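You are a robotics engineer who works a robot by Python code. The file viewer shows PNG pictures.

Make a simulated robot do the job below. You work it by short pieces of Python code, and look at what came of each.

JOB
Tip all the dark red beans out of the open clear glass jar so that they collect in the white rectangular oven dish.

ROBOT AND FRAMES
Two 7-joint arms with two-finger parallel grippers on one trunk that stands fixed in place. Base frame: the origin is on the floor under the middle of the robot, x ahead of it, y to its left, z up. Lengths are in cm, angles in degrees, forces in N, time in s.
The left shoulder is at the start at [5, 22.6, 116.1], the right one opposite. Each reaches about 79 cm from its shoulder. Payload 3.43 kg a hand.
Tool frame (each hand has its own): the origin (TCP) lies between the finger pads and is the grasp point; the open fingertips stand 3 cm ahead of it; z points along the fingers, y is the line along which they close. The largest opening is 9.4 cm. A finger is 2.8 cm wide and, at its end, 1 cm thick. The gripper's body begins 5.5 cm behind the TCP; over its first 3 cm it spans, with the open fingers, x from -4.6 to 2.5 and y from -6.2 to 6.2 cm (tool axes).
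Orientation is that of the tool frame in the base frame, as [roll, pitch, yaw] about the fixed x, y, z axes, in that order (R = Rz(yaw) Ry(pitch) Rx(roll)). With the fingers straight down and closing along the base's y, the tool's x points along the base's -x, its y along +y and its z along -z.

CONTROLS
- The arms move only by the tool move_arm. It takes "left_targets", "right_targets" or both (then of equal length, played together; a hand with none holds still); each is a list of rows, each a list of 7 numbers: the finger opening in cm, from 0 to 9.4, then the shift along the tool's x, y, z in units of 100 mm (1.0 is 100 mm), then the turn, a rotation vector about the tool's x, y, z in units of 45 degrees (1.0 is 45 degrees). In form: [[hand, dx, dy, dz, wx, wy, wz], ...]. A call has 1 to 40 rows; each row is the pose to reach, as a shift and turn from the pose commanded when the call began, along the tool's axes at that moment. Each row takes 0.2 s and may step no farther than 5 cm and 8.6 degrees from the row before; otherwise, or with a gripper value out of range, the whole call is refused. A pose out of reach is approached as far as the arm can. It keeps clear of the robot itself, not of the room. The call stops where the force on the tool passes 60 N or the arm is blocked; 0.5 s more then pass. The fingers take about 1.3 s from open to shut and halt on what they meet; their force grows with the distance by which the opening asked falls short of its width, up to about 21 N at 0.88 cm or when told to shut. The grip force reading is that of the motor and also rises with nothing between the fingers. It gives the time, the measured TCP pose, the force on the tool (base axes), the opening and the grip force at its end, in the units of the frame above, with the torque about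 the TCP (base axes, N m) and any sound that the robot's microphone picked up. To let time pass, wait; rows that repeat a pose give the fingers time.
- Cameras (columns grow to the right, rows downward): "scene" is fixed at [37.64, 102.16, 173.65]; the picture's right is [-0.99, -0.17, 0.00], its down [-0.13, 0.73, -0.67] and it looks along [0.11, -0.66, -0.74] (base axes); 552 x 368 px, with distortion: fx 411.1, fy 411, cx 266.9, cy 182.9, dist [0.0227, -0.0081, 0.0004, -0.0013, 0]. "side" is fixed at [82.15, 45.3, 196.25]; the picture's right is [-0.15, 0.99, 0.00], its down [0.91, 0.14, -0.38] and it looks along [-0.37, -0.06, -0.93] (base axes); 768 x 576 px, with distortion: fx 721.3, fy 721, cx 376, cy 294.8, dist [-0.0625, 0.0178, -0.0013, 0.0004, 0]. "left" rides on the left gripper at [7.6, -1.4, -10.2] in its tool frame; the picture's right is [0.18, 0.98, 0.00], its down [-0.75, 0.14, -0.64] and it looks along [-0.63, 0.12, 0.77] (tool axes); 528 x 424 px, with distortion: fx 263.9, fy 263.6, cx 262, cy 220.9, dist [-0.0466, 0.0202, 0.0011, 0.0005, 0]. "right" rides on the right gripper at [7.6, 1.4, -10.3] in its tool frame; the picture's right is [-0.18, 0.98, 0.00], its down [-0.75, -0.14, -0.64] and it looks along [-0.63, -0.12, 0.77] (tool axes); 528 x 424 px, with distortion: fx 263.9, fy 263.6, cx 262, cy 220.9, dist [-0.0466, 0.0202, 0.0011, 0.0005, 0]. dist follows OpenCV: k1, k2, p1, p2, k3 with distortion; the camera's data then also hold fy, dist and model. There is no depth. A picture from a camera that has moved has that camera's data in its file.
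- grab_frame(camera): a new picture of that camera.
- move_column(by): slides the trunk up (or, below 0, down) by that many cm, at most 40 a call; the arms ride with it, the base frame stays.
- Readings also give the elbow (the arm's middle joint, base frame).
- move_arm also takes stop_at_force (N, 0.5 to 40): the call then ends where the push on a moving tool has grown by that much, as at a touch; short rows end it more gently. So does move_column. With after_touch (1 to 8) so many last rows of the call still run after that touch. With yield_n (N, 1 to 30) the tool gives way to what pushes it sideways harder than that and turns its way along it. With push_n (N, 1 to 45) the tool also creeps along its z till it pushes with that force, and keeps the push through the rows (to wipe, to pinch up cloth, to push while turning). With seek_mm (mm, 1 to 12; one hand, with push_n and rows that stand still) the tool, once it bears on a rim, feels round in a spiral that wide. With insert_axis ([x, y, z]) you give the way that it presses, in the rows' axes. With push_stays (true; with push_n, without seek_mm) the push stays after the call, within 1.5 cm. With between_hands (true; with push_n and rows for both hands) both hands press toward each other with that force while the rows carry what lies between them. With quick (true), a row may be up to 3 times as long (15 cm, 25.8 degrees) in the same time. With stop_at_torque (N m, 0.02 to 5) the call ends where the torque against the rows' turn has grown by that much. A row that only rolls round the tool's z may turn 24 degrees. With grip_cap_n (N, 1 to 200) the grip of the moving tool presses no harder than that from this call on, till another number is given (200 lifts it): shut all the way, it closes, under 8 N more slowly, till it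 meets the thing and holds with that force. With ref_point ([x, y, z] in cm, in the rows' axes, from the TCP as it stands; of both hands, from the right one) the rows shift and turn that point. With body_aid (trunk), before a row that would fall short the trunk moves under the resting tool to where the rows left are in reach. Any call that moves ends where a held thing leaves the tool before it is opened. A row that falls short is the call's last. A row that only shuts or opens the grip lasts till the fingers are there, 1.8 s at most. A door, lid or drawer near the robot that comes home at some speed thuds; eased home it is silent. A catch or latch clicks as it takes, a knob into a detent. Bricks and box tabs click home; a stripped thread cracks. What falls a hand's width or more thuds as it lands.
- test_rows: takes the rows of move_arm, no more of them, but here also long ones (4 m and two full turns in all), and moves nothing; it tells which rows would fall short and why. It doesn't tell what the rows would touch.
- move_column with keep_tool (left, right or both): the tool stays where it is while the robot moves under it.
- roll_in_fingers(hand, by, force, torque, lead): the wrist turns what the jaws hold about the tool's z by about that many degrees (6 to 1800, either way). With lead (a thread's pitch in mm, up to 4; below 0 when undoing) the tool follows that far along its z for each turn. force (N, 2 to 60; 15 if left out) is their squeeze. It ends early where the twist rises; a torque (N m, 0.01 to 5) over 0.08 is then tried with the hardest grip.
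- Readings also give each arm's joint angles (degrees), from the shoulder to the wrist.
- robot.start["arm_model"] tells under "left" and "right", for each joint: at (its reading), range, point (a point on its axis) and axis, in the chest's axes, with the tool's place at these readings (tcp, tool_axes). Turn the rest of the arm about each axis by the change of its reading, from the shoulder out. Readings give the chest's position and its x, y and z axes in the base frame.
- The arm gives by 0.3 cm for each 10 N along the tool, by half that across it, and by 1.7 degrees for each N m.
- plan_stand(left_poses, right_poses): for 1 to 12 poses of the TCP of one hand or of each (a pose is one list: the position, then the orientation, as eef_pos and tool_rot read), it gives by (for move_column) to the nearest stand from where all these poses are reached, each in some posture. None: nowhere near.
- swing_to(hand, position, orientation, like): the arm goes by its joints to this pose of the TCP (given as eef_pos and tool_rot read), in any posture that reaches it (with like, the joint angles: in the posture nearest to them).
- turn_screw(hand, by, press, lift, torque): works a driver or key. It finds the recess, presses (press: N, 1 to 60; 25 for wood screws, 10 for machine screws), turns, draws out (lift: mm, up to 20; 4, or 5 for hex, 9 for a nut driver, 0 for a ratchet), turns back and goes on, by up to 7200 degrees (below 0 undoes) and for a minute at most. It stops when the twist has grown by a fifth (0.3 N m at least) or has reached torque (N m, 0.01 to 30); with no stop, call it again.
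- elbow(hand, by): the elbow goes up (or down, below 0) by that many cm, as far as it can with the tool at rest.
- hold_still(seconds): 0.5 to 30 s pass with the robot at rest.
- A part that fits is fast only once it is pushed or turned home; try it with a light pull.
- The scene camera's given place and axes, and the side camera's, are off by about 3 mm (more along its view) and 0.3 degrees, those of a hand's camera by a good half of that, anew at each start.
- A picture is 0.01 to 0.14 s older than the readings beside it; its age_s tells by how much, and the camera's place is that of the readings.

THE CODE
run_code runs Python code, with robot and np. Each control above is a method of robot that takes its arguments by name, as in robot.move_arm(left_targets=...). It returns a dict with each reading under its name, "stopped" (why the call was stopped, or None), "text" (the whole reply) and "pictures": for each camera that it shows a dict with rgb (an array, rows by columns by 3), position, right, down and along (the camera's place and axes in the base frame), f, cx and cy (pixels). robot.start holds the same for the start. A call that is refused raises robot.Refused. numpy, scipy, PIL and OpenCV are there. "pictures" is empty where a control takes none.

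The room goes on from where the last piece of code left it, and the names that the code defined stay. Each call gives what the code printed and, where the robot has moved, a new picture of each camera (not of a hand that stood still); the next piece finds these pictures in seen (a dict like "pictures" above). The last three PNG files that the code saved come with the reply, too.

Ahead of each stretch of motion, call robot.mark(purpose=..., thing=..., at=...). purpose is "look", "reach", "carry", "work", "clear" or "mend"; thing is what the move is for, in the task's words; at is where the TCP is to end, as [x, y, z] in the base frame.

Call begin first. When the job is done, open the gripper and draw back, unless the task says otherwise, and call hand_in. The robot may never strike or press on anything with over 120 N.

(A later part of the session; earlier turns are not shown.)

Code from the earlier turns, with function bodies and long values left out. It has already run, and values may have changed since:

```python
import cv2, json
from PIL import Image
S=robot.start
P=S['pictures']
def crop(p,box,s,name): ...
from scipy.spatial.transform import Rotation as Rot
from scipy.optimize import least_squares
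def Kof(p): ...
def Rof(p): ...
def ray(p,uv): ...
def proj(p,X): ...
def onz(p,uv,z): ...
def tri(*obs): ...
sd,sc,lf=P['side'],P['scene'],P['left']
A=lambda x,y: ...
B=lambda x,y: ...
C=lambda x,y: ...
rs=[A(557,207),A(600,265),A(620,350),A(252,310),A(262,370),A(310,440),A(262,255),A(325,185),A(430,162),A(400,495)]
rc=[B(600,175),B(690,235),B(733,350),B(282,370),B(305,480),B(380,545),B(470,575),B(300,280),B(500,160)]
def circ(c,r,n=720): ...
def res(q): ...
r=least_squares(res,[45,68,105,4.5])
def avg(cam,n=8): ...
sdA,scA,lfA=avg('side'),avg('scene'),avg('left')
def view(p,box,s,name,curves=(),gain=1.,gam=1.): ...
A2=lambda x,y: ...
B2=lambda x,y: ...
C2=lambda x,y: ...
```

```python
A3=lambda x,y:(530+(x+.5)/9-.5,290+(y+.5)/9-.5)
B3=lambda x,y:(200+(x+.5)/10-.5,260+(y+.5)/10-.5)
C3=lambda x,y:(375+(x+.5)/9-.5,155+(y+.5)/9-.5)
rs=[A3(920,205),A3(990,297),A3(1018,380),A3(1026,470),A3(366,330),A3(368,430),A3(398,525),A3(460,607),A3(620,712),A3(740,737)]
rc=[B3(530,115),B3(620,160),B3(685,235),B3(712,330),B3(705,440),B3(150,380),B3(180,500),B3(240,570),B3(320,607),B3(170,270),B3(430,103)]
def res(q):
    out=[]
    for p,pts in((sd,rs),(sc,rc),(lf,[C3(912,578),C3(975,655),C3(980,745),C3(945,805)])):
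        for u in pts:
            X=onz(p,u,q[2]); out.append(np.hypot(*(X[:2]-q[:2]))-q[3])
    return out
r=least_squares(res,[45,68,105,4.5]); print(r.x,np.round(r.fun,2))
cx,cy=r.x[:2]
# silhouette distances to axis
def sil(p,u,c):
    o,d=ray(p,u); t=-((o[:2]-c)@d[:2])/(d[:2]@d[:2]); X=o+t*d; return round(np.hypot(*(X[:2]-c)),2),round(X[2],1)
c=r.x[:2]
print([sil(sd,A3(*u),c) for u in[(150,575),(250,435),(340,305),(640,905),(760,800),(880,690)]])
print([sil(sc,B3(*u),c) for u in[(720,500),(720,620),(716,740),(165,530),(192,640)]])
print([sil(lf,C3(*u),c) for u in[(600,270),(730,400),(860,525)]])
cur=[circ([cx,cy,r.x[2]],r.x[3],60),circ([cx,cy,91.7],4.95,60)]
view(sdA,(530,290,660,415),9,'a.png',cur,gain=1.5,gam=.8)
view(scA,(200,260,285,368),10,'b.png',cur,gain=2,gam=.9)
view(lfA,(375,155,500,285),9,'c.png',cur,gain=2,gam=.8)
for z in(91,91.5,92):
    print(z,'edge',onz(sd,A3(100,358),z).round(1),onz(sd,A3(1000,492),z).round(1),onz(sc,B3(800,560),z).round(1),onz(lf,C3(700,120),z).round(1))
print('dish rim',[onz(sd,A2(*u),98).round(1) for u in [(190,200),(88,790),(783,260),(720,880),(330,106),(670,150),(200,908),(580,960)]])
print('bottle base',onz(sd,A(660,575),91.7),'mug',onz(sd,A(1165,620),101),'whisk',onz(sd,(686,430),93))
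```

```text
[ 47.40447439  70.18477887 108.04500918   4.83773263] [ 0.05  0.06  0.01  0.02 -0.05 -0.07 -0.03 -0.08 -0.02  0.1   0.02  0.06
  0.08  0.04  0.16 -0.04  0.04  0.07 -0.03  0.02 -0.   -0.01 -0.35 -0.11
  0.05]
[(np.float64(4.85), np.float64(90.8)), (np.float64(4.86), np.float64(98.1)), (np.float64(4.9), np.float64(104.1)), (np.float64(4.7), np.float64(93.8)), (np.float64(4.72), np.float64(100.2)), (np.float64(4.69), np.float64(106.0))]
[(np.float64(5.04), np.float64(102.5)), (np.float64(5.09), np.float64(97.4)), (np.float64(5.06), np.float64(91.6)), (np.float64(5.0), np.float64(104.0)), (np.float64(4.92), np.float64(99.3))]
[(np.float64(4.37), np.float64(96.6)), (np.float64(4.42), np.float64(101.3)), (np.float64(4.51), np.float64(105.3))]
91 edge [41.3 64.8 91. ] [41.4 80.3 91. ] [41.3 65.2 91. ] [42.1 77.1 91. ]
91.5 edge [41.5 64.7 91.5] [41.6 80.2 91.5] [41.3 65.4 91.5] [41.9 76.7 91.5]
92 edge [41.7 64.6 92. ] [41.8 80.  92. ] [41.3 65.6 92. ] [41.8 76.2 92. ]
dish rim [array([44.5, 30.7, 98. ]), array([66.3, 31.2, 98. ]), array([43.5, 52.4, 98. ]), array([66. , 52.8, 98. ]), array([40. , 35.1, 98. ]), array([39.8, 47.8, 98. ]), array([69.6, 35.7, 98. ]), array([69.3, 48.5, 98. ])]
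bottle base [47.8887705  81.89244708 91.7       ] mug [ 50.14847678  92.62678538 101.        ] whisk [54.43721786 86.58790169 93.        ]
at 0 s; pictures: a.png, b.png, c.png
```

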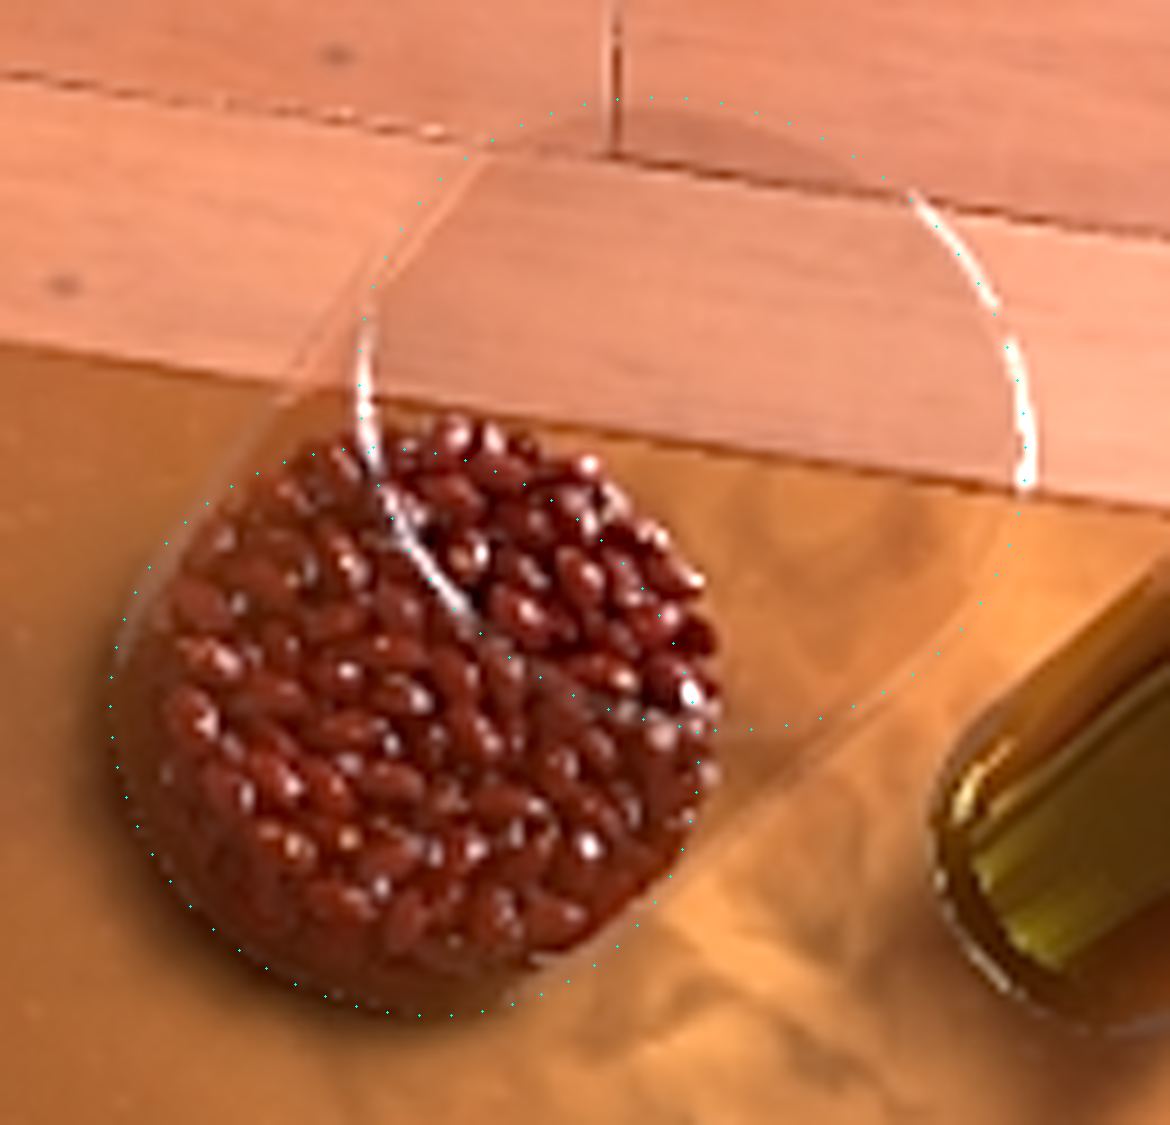

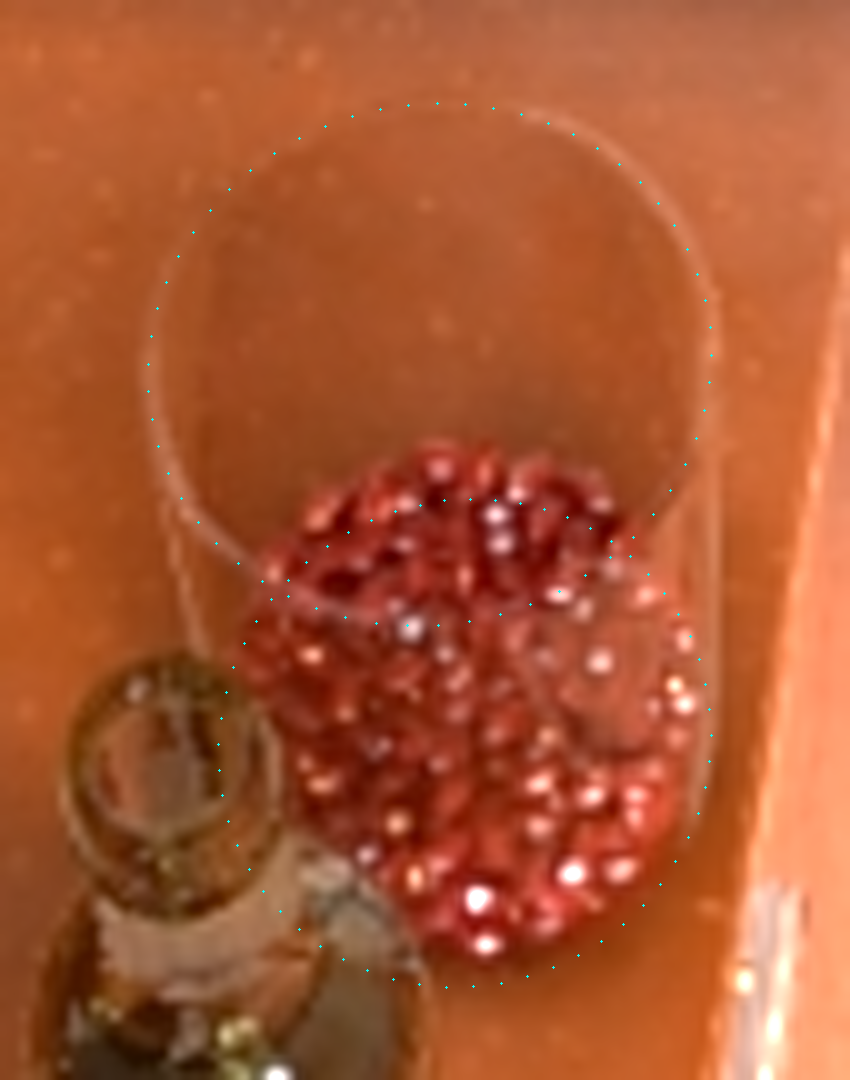

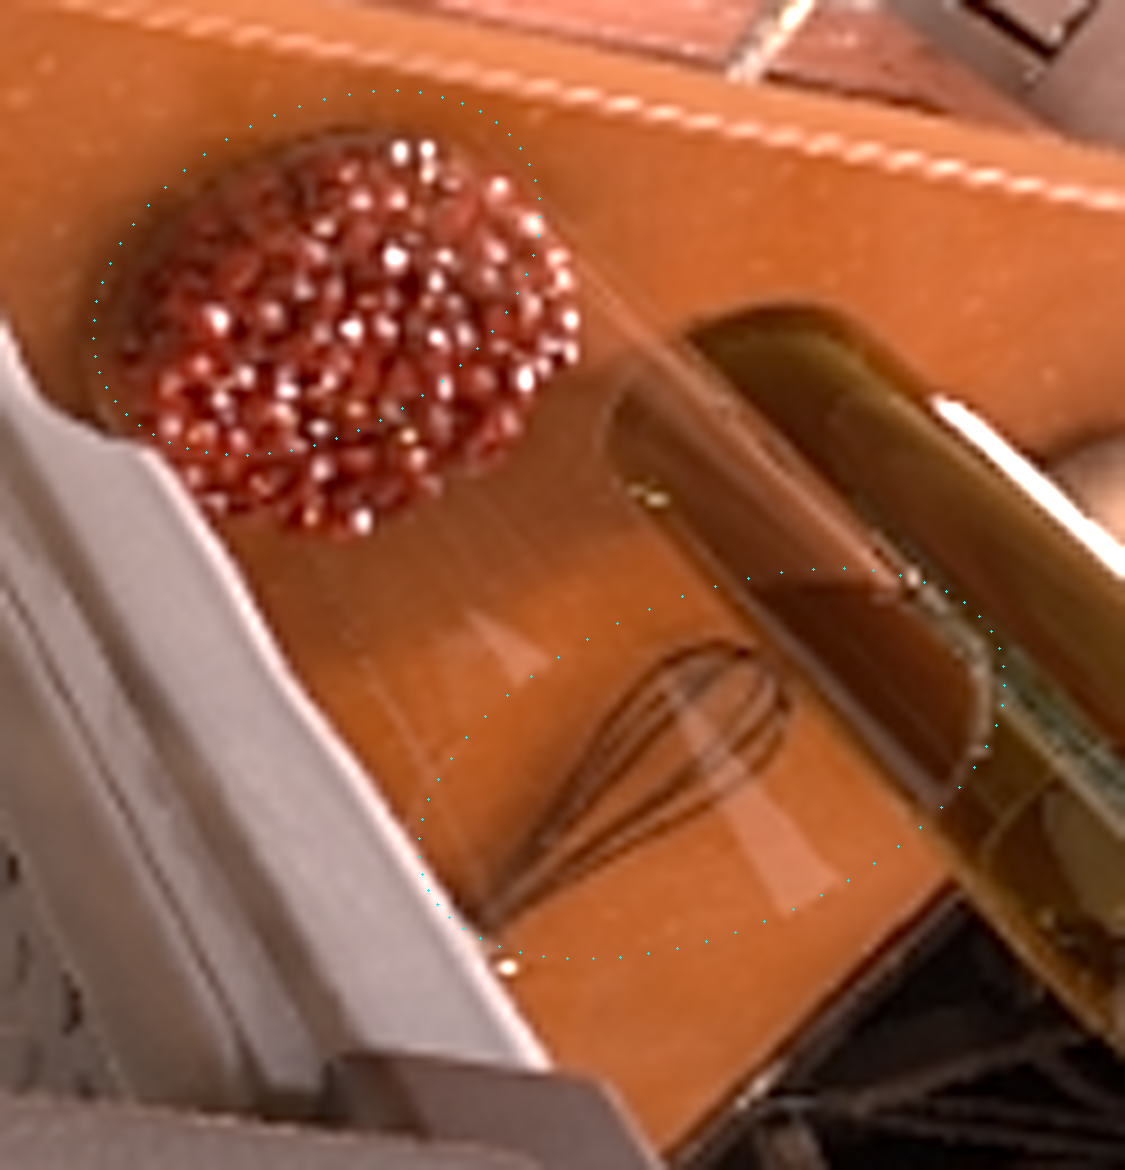

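```python
AM=S['arm_model']['left']
def fk(q,chest=(-0.08,-0.02,116.12)):
    Rm=np.eye(3);t=np.zeros(3);pts=[]
    for i in range(7):
        p=np.array(AM['point'][i]);a=np.array(AM['axis'][i]);a=a/np.linalg.norm(a)
        pts.append(Rm@p+t+chest)
        Ri=Rot.from_rotvec(a*np.radians(q[i]-AM['at'][i])).as_matrix()
        t=t+Rm@(p-Ri@p);Rm=Rm@Ri
    return Rm@np.array(AM['tcp'])+t+chest,Rm@np.array(AM['tool_axes']).T,np.array(pts)
for e in(2,5,10,15,20,25,30,40):
    q=list(AM['at']);q[3]=e;_,_,pts=fk(q);print(e,np.linalg.norm(pts[5]-pts[1]).round(2))
JC=np.array([47.4,70.18]);ZR=108.0
def Rtool(az,tilt=0):
    # az: azimuth of tool y (towards jar axis); tilt tips the mouth towards az
    R0=Rot.from_euler('z',az-90,degrees=True).as_matrix()@np.diag([-1.,1,-1])
    n=np.array([np.cos(np.radians(az)),np.sin(np.radians(az)),0]);ax=np.cross([0,0,1],n)
    return Rot.from_rotvec(ax*np.radians(tilt)).as_matrix()@R0
def eul(R): return Rot.from_matrix(R).as_euler('xyz',degrees=True)
def mkrows(p0,R0,poses):
    return [[float(g),*map(float,R0.T@(np.array(p)-p0)/10),*map(float,np.degrees(Rot.from_matrix(R0.T@R).as_rotvec())/45)] for g,p,R in poses]
p0=np.array(S['left_eef_pos']);R0=Rot.from_euler('xyz',S['left_tool_rot'],degrees=True).as_matrix()
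for az in(48,60,70):
    n=np.array([np.cos(np.radians(az)),np.sin(np.radians(az))]);g=JC-4.8*n
    print(az,g,robot.plan_stand(left_poses=[[*g,104.5,*eul(Rtool(az))],[*g,113,*eul(Rtool(az))]])['text'])
    print(robot.test_rows(left_targets=mkrows(p0,R0,[(4.5,[*g,114],Rtool(az)),(4.5,[*g,110],Rtool(az)),(4.5,[*g,104.5],Rtool(az))]))['text'])
view(sdA,(270,0,450,160),6,'a.png',gain=1.8,gam=.8)
view(scA,(310,0,450,140),7,'b.png',gain=1.8,gam=.8)
print('microwave',tri((sd,(193,443)),(sc,(186,77))),tri((sd,(233,478)),(sc,(197,150))))
```

```text
2 59.84
5 59.9
10 59.9
15 59.79
20 59.57
25 59.23
30 58.78
40 57.55
48 [44.18817309 66.61290484] by: None
left hand would fall short: row 1 (row 1: the arm is stretched; short by 1.7 cm and 2.0 degrees; another posture of the arm reaches the last pose; with body_aid the robot looks for a place from which the rows are in reach)
60 [45.         66.02307806] by: None
left hand would fall short: row 1, 2 (row 1: the arm is stretched; short by 1.9 cm and 2.0 degrees; another posture of the arm reaches the last pose; with body_aid the robot looks for a place from which the rows are in reach)
70 [45.75830331 65.66947542] by: None
left hand would fall short: row 1, 2 (row 1: the arm is stretched; short by 2.2 cm and 1.0 degrees; another posture of the arm reaches the last pose; with body_aid the robot looks for a place from which the rows are in reach)
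microwave (array([ 70.69,  23.33, 118.27]), [np.float64(0.18), np.float64(0.18)]) (array([71.12, 23.41, 94.72]), [np.float64(0.19), np.float64(0.19)])
at 0 s; pictures: scene, side, a.png, b.png
```

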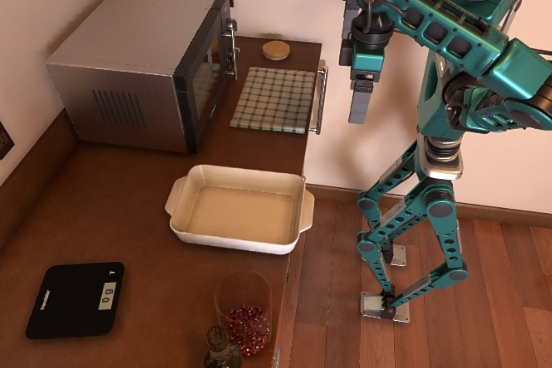

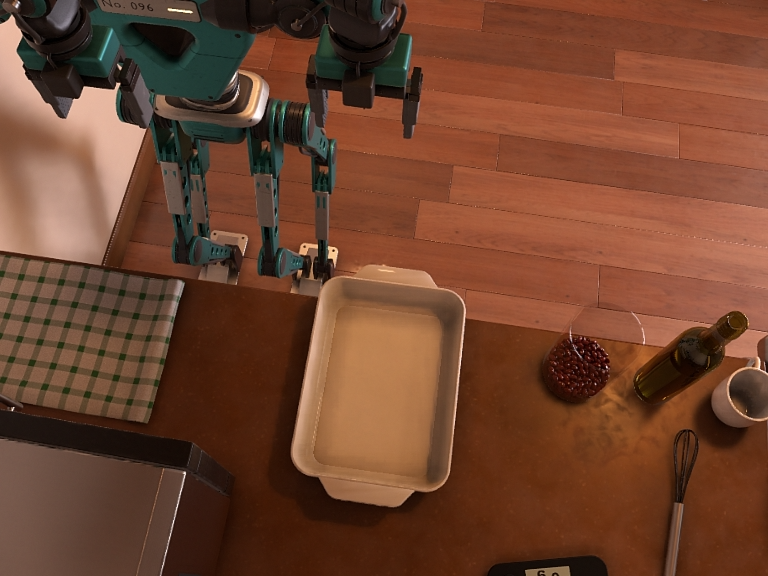

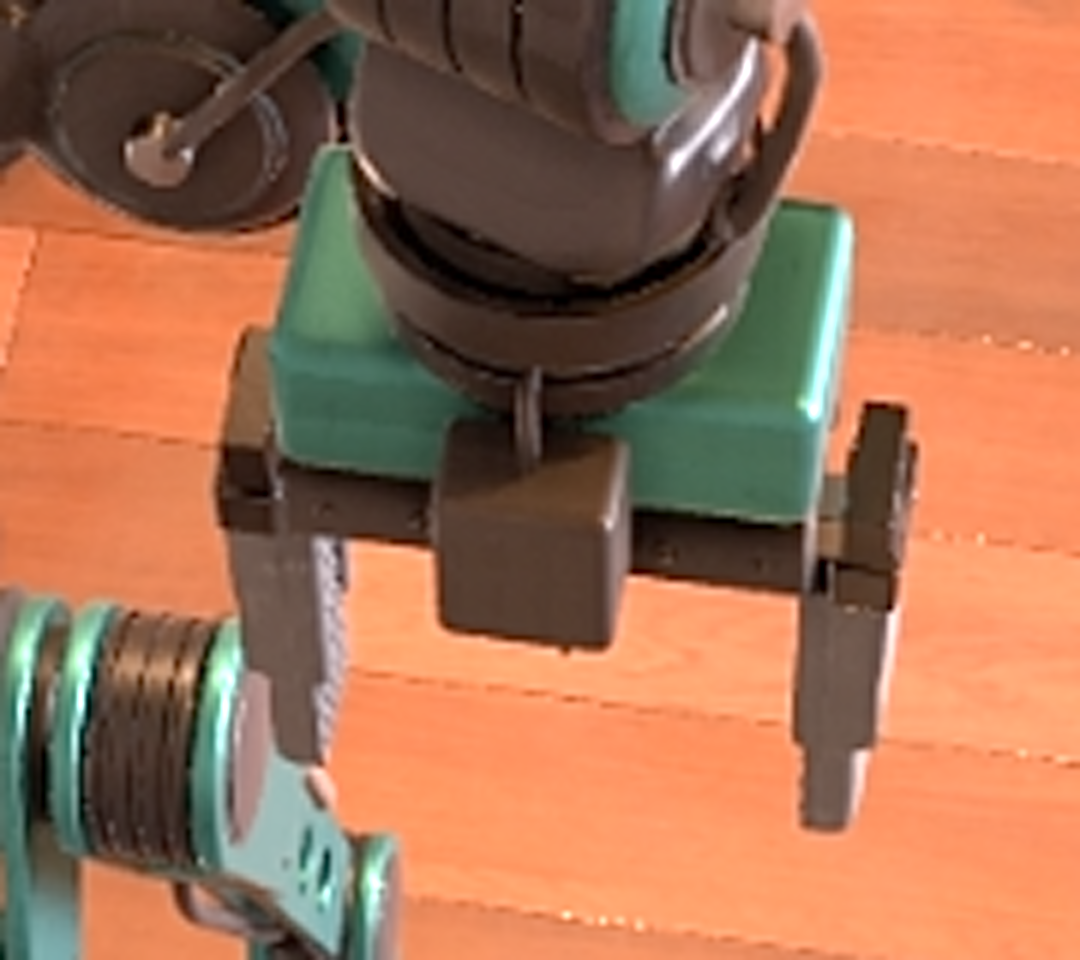

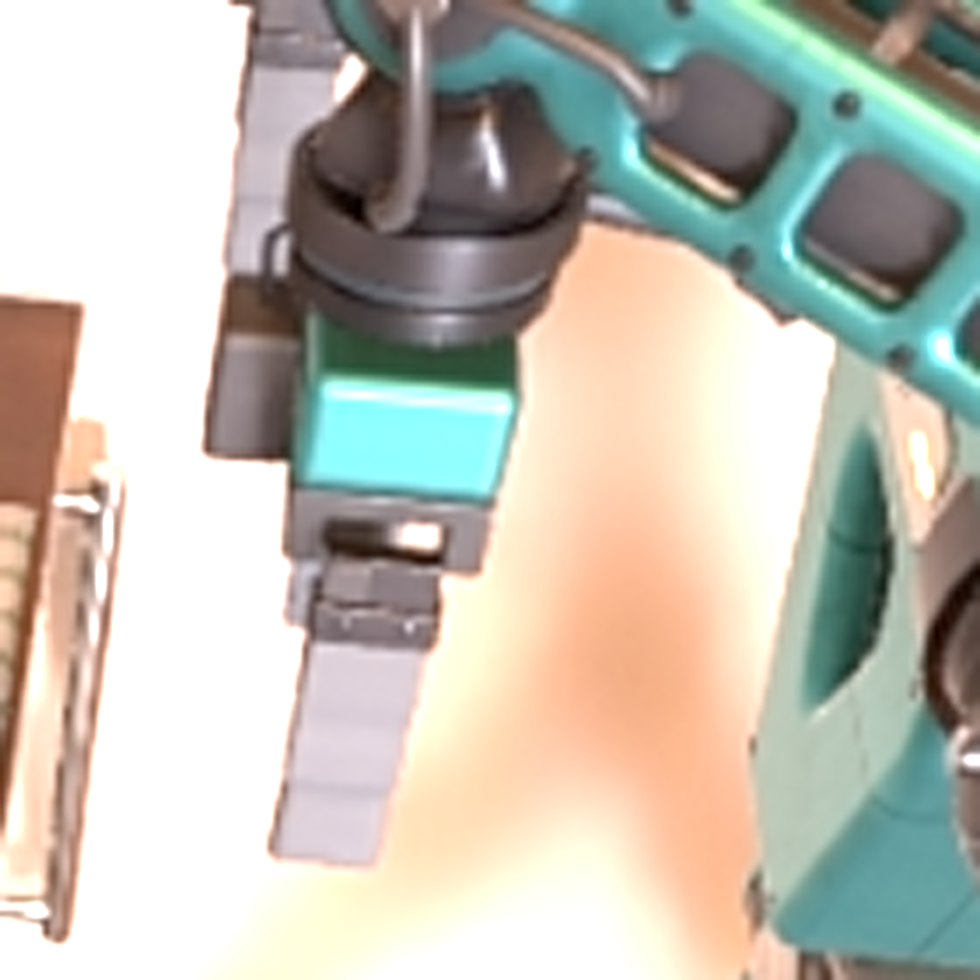

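```python
def nv(az): return np.array([np.cos(np.radians(az)),np.sin(np.radians(az)),0.])
SH=np.array([4.92,22.54,116.12])
G=np.array([*JC,104.5])-4.8*nv(48)
for off,z in[(0,104.5),(.5,104.5),(1,104.5),(1.5,104.5),(2,104.5),(3,104.5),(5,104.5),(8,104.5)]:
    p=G+off*nv(48);p[2]=z
    print(off,z,np.linalg.norm(p+[0,0,19]-SH).round(2),robot.test_rows(left_targets=mkrows(p0,R0,[(4.5,p,Rtool(48))]))['text'][:170])
for off in(-4,-3,-2,-1.5,-1,-.5,0,.5,1):
    p=G+off*nv(48)
    print(off,robot.plan_stand(left_poses=[[*p,*eul(Rtool(48))]])['text'])
r=robot.test_rows(left_targets=mkrows(p0,R0,[(4.5,G,Rtool(48))]));print(r)
```

```text
0 104.5 59.49 every row is in reach
0.5 104.5 59.98 every row is in reach
1 104.5 60.48 left hand would fall short: row 1 (row 1: joint 1 at its end (1 is at the shoulder); short by 0.9 cm and 1.0 degrees; the last pose is in reach with the trunk moved by 5.
1.5 104.5 60.98 left hand would fall short: row 1 (row 1: joint 1, 5 at its end (1 is at the shoulder); short by 1.3 cm and 1.0 degrees; no clear posture reaches the last pose from here;
2 104.5 61.47 left hand would fall short: row 1 (row 1: joint 1 at its end (1 is at the shoulder); short by 2.2 cm and 2.0 degrees; no clear posture reaches the last pose from here; it
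3 104.5 62.47 left hand would fall short: row 1 (row 1: joint 1 at its end (1 is at the shoulder); short by 3.4 cm and 3.0 degrees; no clear posture reaches the last pose from here; it
5 104.5 64.45 left hand would fall short: row 1 (row 1: joint 1 at its end (1 is at the shoulder); short by 6.1 cm and 6.0 degrees; no clear posture reaches the last pose from here; it
8 104.5 67.43 left hand would fall short: row 1 (row 1: joint 1 at its end (1 is at the shoulder); short by 9.9 cm and 9.0 degrees; no clear posture reaches the last pose from here; wi
-4 by: 0.0
-3 by: 0.0
-2 by: None
-1.5 by: None
-1 by: None
-0.5 by: None
0 by: None
0.5 by: None
1 by: None
{'stopped': None, 'text': 'every row is in reach', 'every row is in reach': '', 'pictures': {}}
at 0 s; pictures: scene, side
```

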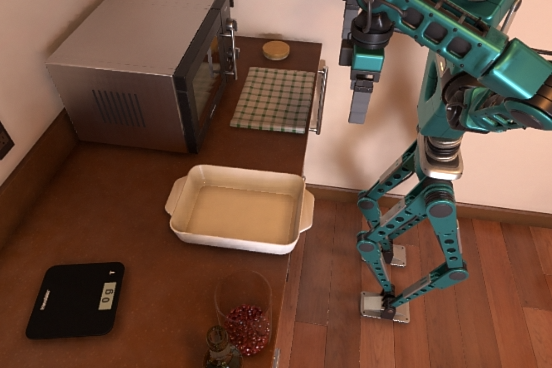

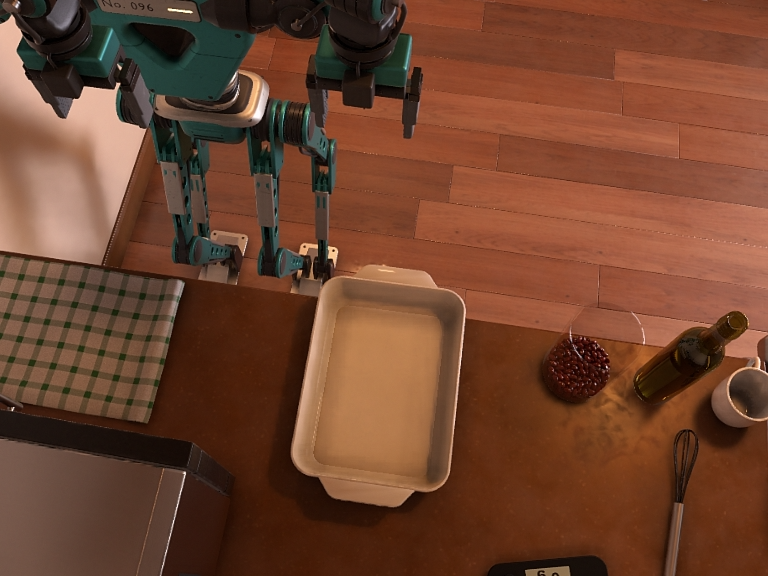

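```python
from scipy.interpolate import PchipInterpolator as PC, CubicSpline
DEP=3.5; RJ=4.95; HJ=16.2
LIP=np.array([0,4.8+RJ,-DEP])
def jarpts():
    t=np.linspace(0,2*np.pi,36,endpoint=False)
    return np.vstack([np.c_[RJ*np.cos(t),4.8+RJ*np.sin(t),np.full(36,z)] for z in np.linspace(-DEP,HJ-DEP,17)])
def boxpts(x,y,z): return np.array(np.meshgrid(*[np.linspace(a,b,int((b-a)/1)+2) for a,b in(x,y,z)])).reshape(3,-1).T
t=np.linspace(0,2*np.pi,24,endpoint=False)
HP=np.vstack([boxpts((-2.6,2.6),(-5.2,5.2),(-11.3,-5.5)),boxpts((-4.6,-2.5),(-1.7,1.7),(-11,-6))]+[np.c_[3.6*np.cos(t),3.6*np.sin(t),np.full(24,z)] for z in range(-19,-10)])
DISH=np.vstack([boxpts((39.8,69.6),(30.7,31.3),(92,98)),boxpts((39.8,69.6),(52.2,52.8),(92,98)),boxpts((39.8,40.4),(31,52.5),(92,98)),boxpts((69,69.6),(31,52.5),(92,98)),boxpts((36.8,40),(35,48),(97,98.2)),boxpts((69.5,72.6),(35.5,48.5),(97,98.2))])
BOT=np.vstack([circ([47.9,81.9,z],3.3 if z<114 else 1.7,24) for z in np.arange(92,120.5,1)])
MW=boxpts((70.5,71),(0,23.5),(92,118.5))
from scipy.spatial import cKDTree
TD,TB,TM=cKDTree(DISH),cKDTree(BOT),cKDTree(MW)
def clear(p,R,elbow=None):
    J=jarpts()@R.T+p;H=HP@R.T+p;w=p-19*R[:,2]
    e=np.array(elbow) if elbow is not None else w+(SH-w)/np.linalg.norm(SH-w)*29
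    F=w+np.linspace(0,1,30)[:,None]*(e-w)
    return dict(jar_dish=TD.query(J)[0].min().round(1),jar_low=J[:,2].min().round(1),hand_dish=TD.query(H)[0].min().round(1),arm_dish=(TD.query(F)[0].min()-4).round(1),bottle=TB.query(np.vstack([J,H]))[0].min().round(1),mw=TM.query(J)[0].min().round(1))
def frl(lip,az,tilt):
    R=Rtool(az,tilt);return np.array(lip)-R@LIP
n48=nv(48)
keys=[(G+[0,0,8.5]-1.2*n48,48,0),(G,48,0),(G+[0,0,3]-.3*n48,48,0),(np.array([43.8,63.5,112.5]),56,0),(np.array([47,57,115.5]),90,4),(np.array([53,49,117]),130,18),(frl([55,43,111.5],165,42),165,42),(frl([59,41.8,106],180,68),180,68),(frl([60.5,41.8,99.9],180,90),180,90),(frl([60.5,41.8,99.5],180,103),180,103),(frl([60.5,41.8,100.8],180,115),180,115),(frl([60.5,41.8,104],180,125),180,125),(frl([60.5,41.8,107],180,135),180,135)]
UP=7.
for p,az,ti in keys:
    R=Rtool(az,ti);w=p-19*R[:,2]
    print(p.round(1),az,ti,'wrist',w.round(1),np.linalg.norm(w-SH-[0,0,UP]).round(1),{k:float(v) for k,v in clear(p,R).items()})
for UP in (7.,5.):
  print(robot.test_rows(left_targets=mkrows(p0,R0,[(4.5,p-[0,0,UP],Rtool(az,ti)) for p,az,ti in keys+keys[-2::-1]]))['text'])
```

```text
[ 43.4  65.7 113. ] 48 0 wrist [ 43.4  65.7 132. ] 58.5 {'jar_dish': 11.8, 'jar_low': 100.3, 'hand_dish': 21.8, 'arm_dish': 24.7, 'bottle': 4.5, 'mw': 46.7}
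[ 44.2  66.6 104.5] 48 0 wrist [ 44.2  66.6 123.5] 59.0 {'jar_dish': 12.4, 'jar_low': 91.8, 'hand_dish': 14.5, 'arm_dish': 19.8, 'bottle': 3.5, 'mw': 47.1}
[ 44.   66.4 107.5] 48 0 wrist [ 44.   66.4 126.5] 58.8 {'jar_dish': 12.2, 'jar_low': 94.8, 'hand_dish': 17.0, 'arm_dish': 21.6, 'bottle': 3.7, 'mw': 47.0}
[ 43.8  63.5 112.5] 56 0 wrist [ 43.8  63.5 131.5] 57.1 {'jar_dish': 9.9, 'jar_low': 99.8, 'hand_dish': 20.6, 'arm_dish': 24.4, 'bottle': 6.2, 'mw': 45.2}
[ 47.   57.  115.5] 90 4 wrist [ 47.   58.3 134.5] 56.4 {'jar_dish': 5.8, 'jar_low': 102.2, 'hand_dish': 23.3, 'arm_dish': 25.2, 'bottle': 12.0, 'mw': 39.2}
[ 53  49 117] 130 18 wrist [ 49.2  53.5 135.1] 55.4 {'jar_dish': 3.9, 'jar_low': 101.9, 'hand_dish': 22.6, 'arm_dish': 25.1, 'bottle': 21.1, 'mw': 26.9}
[ 64.3  40.5 115.4] 165 42 wrist [ 52.   43.8 129.5] 52.0 {'jar_dish': 2.9, 'jar_low': 99.5, 'hand_dish': 19.4, 'arm_dish': 22.0, 'bottle': 33.3, 'mw': 11.0}
[ 65.9  41.8 113.7] 180 68 wrist [ 48.3  41.8 120.8] 47.5 {'jar_dish': 2.2, 'jar_low': 99.9, 'hand_dish': 15.1, 'arm_dish': 17.3, 'bottle': 33.1, 'mw': 13.4}
[ 64.   41.8 109.6] 180 90 wrist [ 45.   41.8 109.6] 46.5 {'jar_dish': 1.7, 'jar_low': 99.9, 'hand_dish': 9.3, 'arm_dish': 8.1, 'bottle': 32.6, 'mw': 13.4}
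[ 61.7  41.8 109.8] 180 103 wrist [ 43.2  41.8 105.5] 46.3 {'jar_dish': 3.3, 'jar_low': 99.5, 'hand_dish': 5.4, 'arm_dish': 3.9, 'bottle': 32.3, 'mw': 13.4}
[ 59.6  41.8 111.1] 180 115 wrist [ 42.3  41.8 103.1] 46.6 {'jar_dish': 6.1, 'jar_low': 100.8, 'hand_dish': 3.9, 'arm_dish': 1.4, 'bottle': 32.2, 'mw': 13.4}
[ 57.8  41.8 114. ] 180 125 wrist [ 42.2  41.8 103.1] 46.5 {'jar_dish': 9.8, 'jar_low': 104.0, 'hand_dish': 4.4, 'arm_dish': 1.4, 'bottle': 32.2, 'mw': 13.4}
[ 56.1  41.8 116.4] 180 135 wrist [ 42.6  41.8 102.9] 46.9 {'jar_dish': 12.2, 'jar_low': 107.0, 'hand_dish': 5.1, 'arm_dish': 1.3, 'bottle': 32.2, 'mw': 13.8}
left hand would fall short: row 11, 12, 13, 14, 15, 16 (row 11: joint 1, 2 at its end (1 is at the shoulder); short by 2.3 cm and 12.0 degrees; another posture of the arm reaches the last pose; with body_aid the robot looks for a place from which the rows are in reach)
left hand would fall short: row 13 (row 13: joint 1, 2 at its end (1 is at the shoulder); short by 0.5 cm and 3.0 degrees; another posture of the arm reaches the last pose; with body_aid the robot looks for a place from which the rows are in reach)
at 0 s; pictures: scene, side
```

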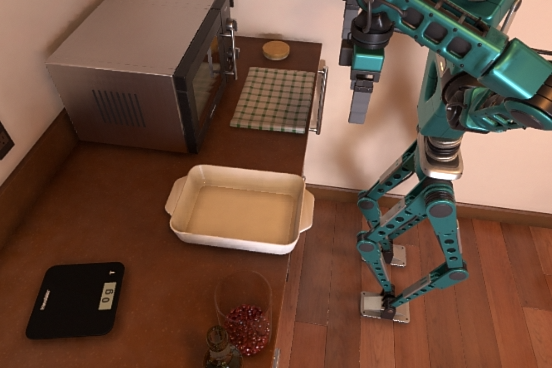

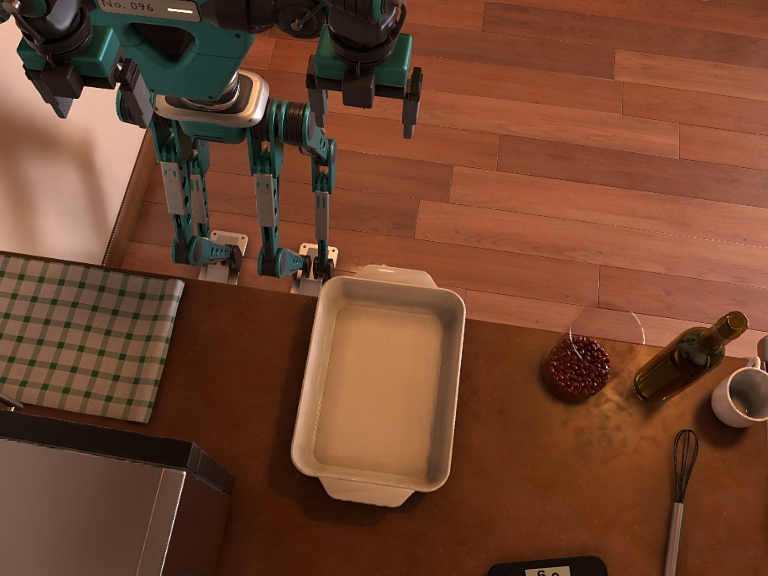

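```python
LO,HI=np.array(AM['range']).T
def ik(p,R,q0,up=0,w=.002):
    ch=(-0.08,-0.02,116.12+up);q0=np.clip(np.array(q0,float),LO+.01,HI-.01)
    def f(q):
        a,b,_=fk(q,ch);return np.r_[a-p,20*Rot.from_matrix(b.T@R).as_rotvec(),w*(q-q0)]
    r=least_squares(f,q0,bounds=(LO,HI));return r.x,np.linalg.norm(r.fun[:6])
np.set_printoptions(suppress=True,linewidth=200)
qs=np.array(AM['at'])
for up in(-3,0,3,7):
    for seed in([-60,130,25,30,150,-100,-80],[100,48,-150,30,150,-100,-80],[100,48,-100,30,100,-100,-80],[80,48,0,30,0,-100,-80],[60,55,-40,30,40,-100,-80],[60,55,-40,30,-140,100,100]):
        q,e=ik(G,Rtool(48),seed,up);print(up,q.round(0),round(e,2),fk(q,(0,0,116.12+up))[2][3].round(0))
```

```text
-3 [-66. 131.  13.  13. 150. -94. -87.] 0.06 [ 24.  45. 120.]
-3 [ 110.   50. -147.    8.  133.  -97.  -87.] 0.01 [ 25.  45. 119.]
-3 [ 107.   52. -105.    9.   94. -100.  -86.] 0.02 [ 25.  45. 118.]
-3 [  98.   48.   -3.   10.   -3. -105.  -91.] 0.02 [ 25.  45. 118.]
-3 [  99.   51.  -42.   10.   36. -104.  -87.] 0.02 [ 25.  45. 118.]
-3 [  99.   51.  -42.   10. -144.  104.   93.] 0.02 [ 25.  45. 118.]
0 [-64. 128.  19.  21. 142. -89. -84.] 0.0 [ 23.  46. 123.]
0 [ 114.   54. -147.   21.  129.  -90.  -82.] 0.0 [ 23.  47. 122.]
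0 [ 104.   58. -103.   21.   94.  -96.  -79.] 0.0 [ 22.  47. 120.]
0 [  85.   49.    1.   21.    3. -108.  -90.] 0.0 [ 25.  45. 116.]
0 [  88.   55.  -37.   21.   40. -106.  -83.] 0.0 [ 24.  47. 117.]
0 [  88.   55.  -37.   21. -140.  106.   97.] 0.0 [ 24.  47. 117.]
3 [-66. 126.  19.  26. 142. -84. -82.] 0.0 [ 23.  47. 125.]
3 [ 112.   56. -147.   25.  130.  -86.  -80.] 0.0 [ 22.  47. 124.]
3 [ 100.   60. -103.   26.   95.  -93.  -77.] 0.0 [ 21.  48. 122.]
3 [  77.   49.    4.   25.    6. -107.  -89.] 0.0 [ 25.  46. 117.]
3 [  81.   56.  -34.   26.   43. -104.  -81.] 0.0 [ 23.  47. 118.]
3 [  81.   56.  -34.   26. -137.  104.   99.] 0.0 [ 23.  47. 118.]
7 [-66. 129.   1.  31. 160. -75. -85.] 0.27 [ 23.  46. 129.]
7 [ 108.   57. -147.   27.  132.  -81.  -80.] 0.0 [ 22.  47. 127.]
7 [  95.   62. -102.   27.   98.  -88.  -77.] 0.0 [ 21.  48. 124.]
7 [  70.   48.    7.   27.    8. -104.  -88.] 0.0 [ 24.  45. 118.]
7 [  73.   57.  -32.   27.   46. -100.  -80.] 0.0 [ 22.  47. 120.]
7 [  73.   57.  -32.   27. -134.  100.  100.] 0.0 [ 22.  47. 120.]
at 0 s; pictures: none, as the robot has not moved
```

```python
keys=[(G+[0,0,8]-2.3*n48,48,0),(G+[0,0,4]-1*n48,48,0),(G,48,0),(G+[0,0,3]-.9*n48,48,0),(np.array([43.5,62,112.]),56,0),(np.array([46.5,55.5,115.]),90,4),(np.array([52.5,48,116.5]),130,18)]+keys[6:]
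for UP in(0,2):
    q=np.array([-60,130,25,30,150,-100,-80.])
    for p,az,ti in keys:
        R=Rtool(az,ti);w=p-19*R[:,2];q0=q.copy();q0[0]=-45
        q,e=ik(p,R,q0,UP);el=fk(q,(0,0,116.12+UP))[2][3]
        print(p.round(1),az,ti,np.linalg.norm(w-SH-[0,0,UP]).round(1),q.round(0),round(e,2),list(map(float,clear(p,R,el).values())))
    print(robot.test_rows(left_targets=mkrows(p0,R0,[(4.5,p-[0,0,UP],Rtool(az,ti)) for p,az,ti in keys+keys[-2::-1]]))['text'])
qe,e=ik(np.array([41,62,115]),Rtool(48),[115,55,-120,35,110,-100,-80],3);print(qe,e)
for s in np.linspace(0,1,9):
    a,b,pts=fk(qs+(qe-qs)*s,(0,0,119));print(a.round(0),b[:,2].round(2),pts[3].round(0))
```

```text
[ 42.6  64.9 112.5] 48 0 58.8 [-47. 129.  13.  30. 137. -94. -79.] 0.0 [10.9, 99.8, 21.0, 28.5, 5.4, 46.3]
[ 43.5  65.9 108.5] 48 0 59.1 [-55. 128.  15.  26. 139. -91. -81.] 0.0 [11.7, 95.8, 17.7, 25.4, 4.3, 46.8]
[ 44.2  66.6 104.5] 48 0 59.5 [-64. 128.  18.  21. 143. -88. -84.] 0.0 [12.4, 91.8, 14.5, 22.1, 3.5, 47.1]
[ 43.6  65.9 107.5] 48 0 59.0 [-56. 128.  14.  27. 141. -89. -81.] 0.0 [11.8, 94.8, 16.8, 24.9, 4.2, 46.8]
[ 43.5  62.  112. ] 56 0 57.2 [-40. 129.   8.  43. 138. -89. -65.] 0.0 [8.3, 99.3, 19.8, 29.2, 7.8, 44.0]
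[ 46.5  55.5 115. ] 90 4 56.8 [-39. 137.   6.  45. 147. -92. -25.] 0.0 [4.7, 101.7, 22.6, 31.1, 13.5, 38.3]
[ 52.5  48.  116.5] 130 18 56.2 [-39. 141.   7.  48. 163. -83.  19.] 0.0 [3.4, 101.4, 22.1, 31.8, 21.9, 26.3]
[ 64.3  40.5 115.4] 165 42 53.4 [-42. 144.  15.  62. 164. -41.  58.] 0.0 [2.9, 99.5, 19.4, 28.6, 33.3, 11.0]
[ 65.9  41.8 113.7] 180 68 47.7 [-40. 140.  10.  82. 164.   6.  65.] 0.0 [2.2, 99.9, 15.1, 20.1, 33.1, 13.4]
[ 64.   41.8 109.6] 180 90 44.9 [-52. 128.  19.  90. 141.  39.  71.] 0.0 [1.7, 99.9, 9.3, 8.5, 32.6, 13.4]
[ 61.7  41.8 109.8] 180 103 44.1 [-57. 125.  20.  93. 133.  56.  74.] 0.0 [3.3, 99.5, 5.4, 4.0, 32.3, 13.4]
[ 59.6  41.8 111.1] 180 115 44.1 [-61. 125.  20.  93. 128.  71.  75.] 0.0 [6.1, 100.8, 3.9, 1.4, 32.2, 13.4]
[ 57.8  41.8 114. ] 180 125 43.9 [-60. 125.  19.  93. 126.  82.  76.] 0.0 [9.8, 104.0, 4.4, 1.4, 32.2, 13.4]
[ 56.1  41.8 116.4] 180 135 44.4 [-61. 126.  19.  92. 124.  92.  77.] 0.0 [12.2, 107.0, 5.1, 1.4, 32.2, 13.8]
every row is in reach
[ 42.6  64.9 112.5] 48 0 58.3 [-46. 127.  12.  34. 136. -91. -78.] 0.0 [10.9, 99.8, 21.0, 29.7, 5.4, 46.3]
[ 43.5  65.9 108.5] 48 0 58.8 [-55. 127.  15.  30. 139. -88. -80.] 0.0 [11.7, 95.8, 17.7, 26.3, 4.3, 46.8]
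[ 44.2  66.6 104.5] 48 0 59.3 [-65. 127.  18.  24. 143. -85. -83.] 0.0 [12.4, 91.8, 14.5, 22.8, 3.5, 47.1]
[ 43.6  65.9 107.5] 48 0 58.7 [-56. 127.  14.  31. 141. -86. -80.] 0.0 [11.8, 94.8, 16.8, 25.6, 4.2, 46.8]
[ 43.5  62.  112. ] 56 0 56.7 [-40. 128.   7.  46. 137. -86. -64.] 0.0 [8.3, 99.3, 19.8, 29.6, 7.8, 44.0]
[ 46.5  55.5 115. ] 90 4 56.2 [-39. 136.   5.  48. 147. -88. -25.] 0.0 [4.7, 101.7, 22.6, 32.0, 13.5, 38.3]
[ 52.5  48.  116.5] 130 18 55.6 [-39. 141.   6.  52. 163. -79.  18.] 0.0 [3.4, 101.4, 22.1, 32.6, 21.9, 26.3]
[ 64.3  40.5 115.4] 165 42 52.9 [-43. 144.  15.  64. 164. -38.  58.] 0.0 [2.9, 99.5, 19.4, 28.6, 33.3, 11.0]
[ 65.9  41.8 113.7] 180 68 47.5 [-42. 139.  11.  83. 164.   8.  63.] 0.0 [2.2, 99.9, 15.1, 20.1, 33.1, 13.4]
[ 64.   41.8 109.6] 180 90 45.3 [-56. 128.  20.  90. 140.  41.  72.] 0.0 [1.7, 99.9, 9.3, 8.5, 32.6, 13.4]
[ 61.7  41.8 109.8] 180 103 44.7 [-61. 126.  21.  91. 132.  59.  75.] 0.0 [3.3, 99.5, 5.4, 4.0, 32.3, 13.4]
[ 59.6  41.8 111.1] 180 115 44.7 [-65. 126.  20.  91. 128.  74.  77.] 0.0 [6.1, 100.8, 3.9, 1.4, 32.2, 13.4]
[ 57.8  41.8 114. ] 180 125 44.6 [-64. 127.  19.  92. 127.  85.  78.] 0.0 [9.8, 104.0, 4.4, 1.4, 32.2, 13.4]
[ 56.1  41.8 116.4] 180 135 45.0 [-65. 128.  18.  90. 126.  95.  79.] 0.0 [12.2, 107.0, 5.1, 1.4, 32.2, 13.8]
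every row is in reach
[ 130.80749787   69.07562955 -121.03095437   51.93041629   96.0315683  -104.39333492  -62.23467349] 0.0012071247638926457
[ 32.  36. 131.] [ 0.  0. -1.] [  6.  45. 139.]
[ 30.  45. 130.] [ 0.12 -0.12 -0.99] [  1.  48. 135.]
[ 28.  52. 126.] [ 0.19 -0.23 -0.95] [ -1.  50. 130.]
[ 29.  57. 120.] [ 0.23 -0.33 -0.92] [ -0.  52. 125.]
[ 31.  58. 115.] [ 0.21 -0.39 -0.9 ] [  2.  53. 122.]
[ 34.  59. 110.] [ 0.15 -0.41 -0.9 ] [  6.  53. 120.]
[ 37.  58. 109.] [ 0.09 -0.35 -0.93] [ 10.  53. 120.]
[ 40.  59. 110.] [ 0.03 -0.21 -0.98] [ 13.  52. 122.]
[ 41.  62. 115.] [-0. -0. -1.] [ 15.  50. 126.]
at 0 s; pictures: scene, side
```

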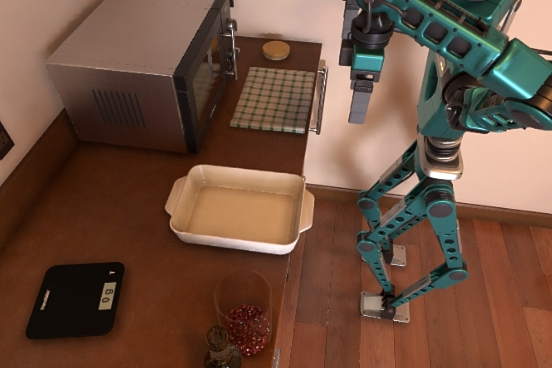

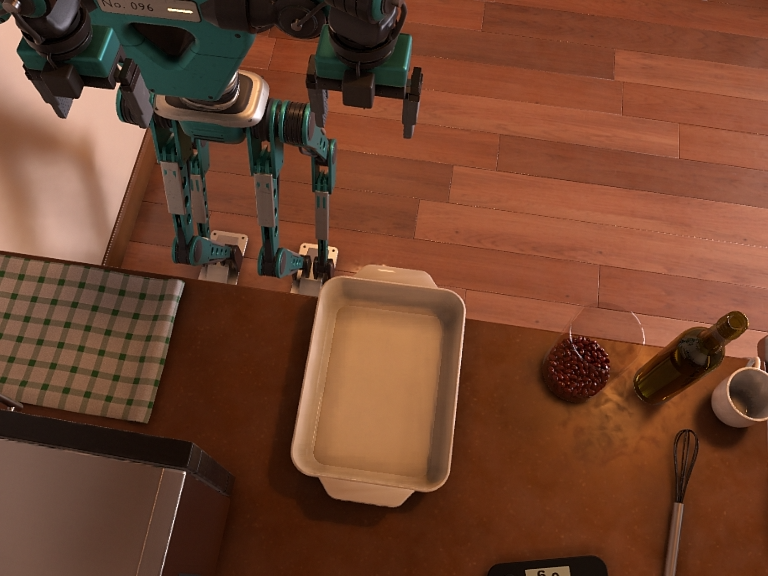

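```python
CUR=dict(p=p0.copy(),R=R0.copy())
def meas(r): return np.array(r['left_eef_pos']),Rot.from_euler('xyz',r['left_tool_rot'],degrees=True).as_matrix()
def steps(poses):
    ps=[CUR['p']]+[p for _,p,_ in poses];Rs=[CUR['R']]+[R for _,_,R in poses]
    return max(np.linalg.norm(np.diff(ps,axis=0),axis=1)).round(2),round(max(np.degrees(Rot.from_matrix(a.T@b).magnitude()) for a,b in zip(Rs,Rs[1:])),2)
def test(poses):
    t=robot.test_rows(left_targets=mkrows(CUR['p'],CUR['R'],poses))['text'];print(len(poses),steps(poses),t);return t.startswith('every')
def go(poses,**kw):
    global last
    r=robot.move_arm(left_targets=mkrows(CUR['p'],CUR['R'],poses),**kw);last=r
    mp,mR=meas(r)
    if r['stopped']: CUR.update(p=mp,R=mR)
    else: CUR.update(p=np.array(poses[-1][1],float),R=poses[-1][2])
    print('\n'.join(l for l in r['text'].split('\n') if not l.startswith('right')))
    print('err',(mp-poses[-1][1]).round(2),np.degrees(Rot.from_matrix(mR@poses[-1][2].T).as_rotvec()).round(2));return r
ease=lambda n:(1-np.cos(np.pi*np.arange(1,n+1)/n))/2
PRE=G+[0,0,8.5]-2.3*n48
cp=np.array([40,60.5,121.5])
poses=[(9.4-1.9*min(1,1.5*s),(1-s)**2*p0+2*s*(1-s)*cp+s*s*PRE,Rtool(90-42*s)) for s in ease(14)]
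print([float(np.linalg.norm(p+[0,0,19]-SH).round(1)) for _,p,_ in poses])
if test(poses):
    robot.mark(purpose='reach',thing='open clear glass jar',at=G.round(1).tolist())
    go(poses)
```

```text
[43.2, 43.8, 44.9, 46.6, 48.5, 50.7, 52.8, 54.7, 56.3, 57.4, 58.2, 58.6, 58.8, 58.9]
14 (np.float64(4.23), np.float64(4.67)) every row is in reach
t: 3.2
left_eef_pos: [42.55, 64.77, 113.06]
left_tool_rot: [-179.9, 0.1, 138.0]
left_force: [0.7, 1.0, 1.5]
left_moment: [0.04, 0.03, 0.0]
left_gripper_width: 7.37
left_grip_force: 0.1
left_joint angles: [-47.7, 125.6, 25.9, 30.3, 124.7, -97.3, -77.2]
left_elbow: [19.82, 46.9, 127.18]
left joints allow a turn about the tool's z of: [90.0, -250.0]
trunk travel left (down, up): [-18.9, 7.8]
chest position: [-0.07, -0.02, 116.13]
chest axes: [[1.0, 0.0, -0.0001], [0.0, 1.0, 0.0], [0.0001, 0.0, 1.0]]
err [-0.1  -0.13  0.06] [-0.14 -0.01 -0.  ]
at 3 s; pictures: scene, left, side
```

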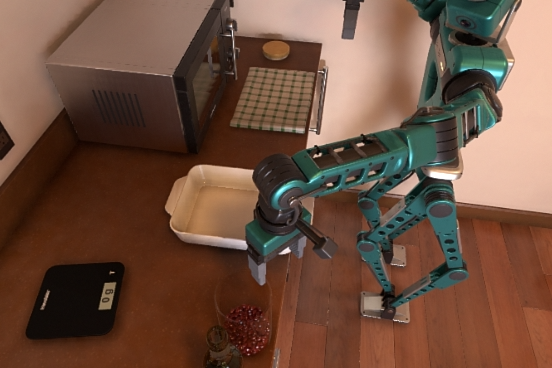

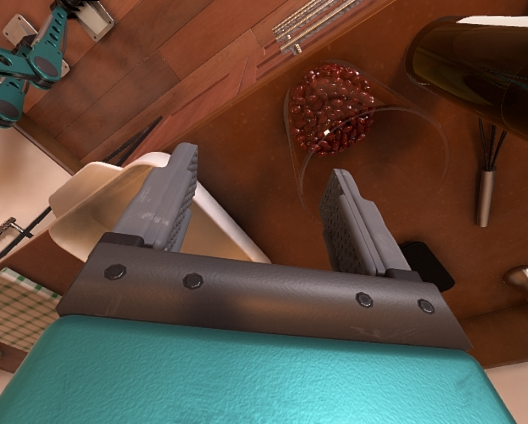

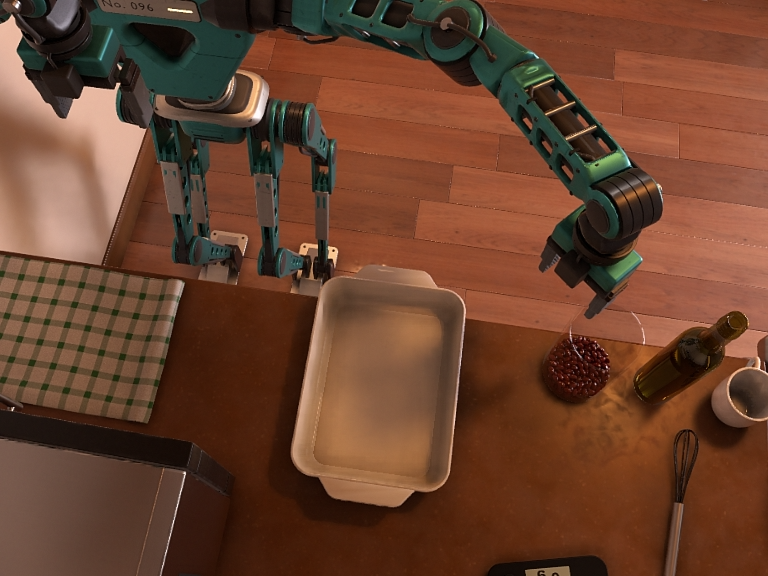

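```python
lf2=avg('left')
view(lf2,(265,45,465,245),6,'a.png',[circ([*JC,108],4.84,90),circ([*JC,92],4.9,60)],gain=2.2,gam=.8)
```

```text
left 4.616832474576282 None
at 3 s; pictures: a.png
```

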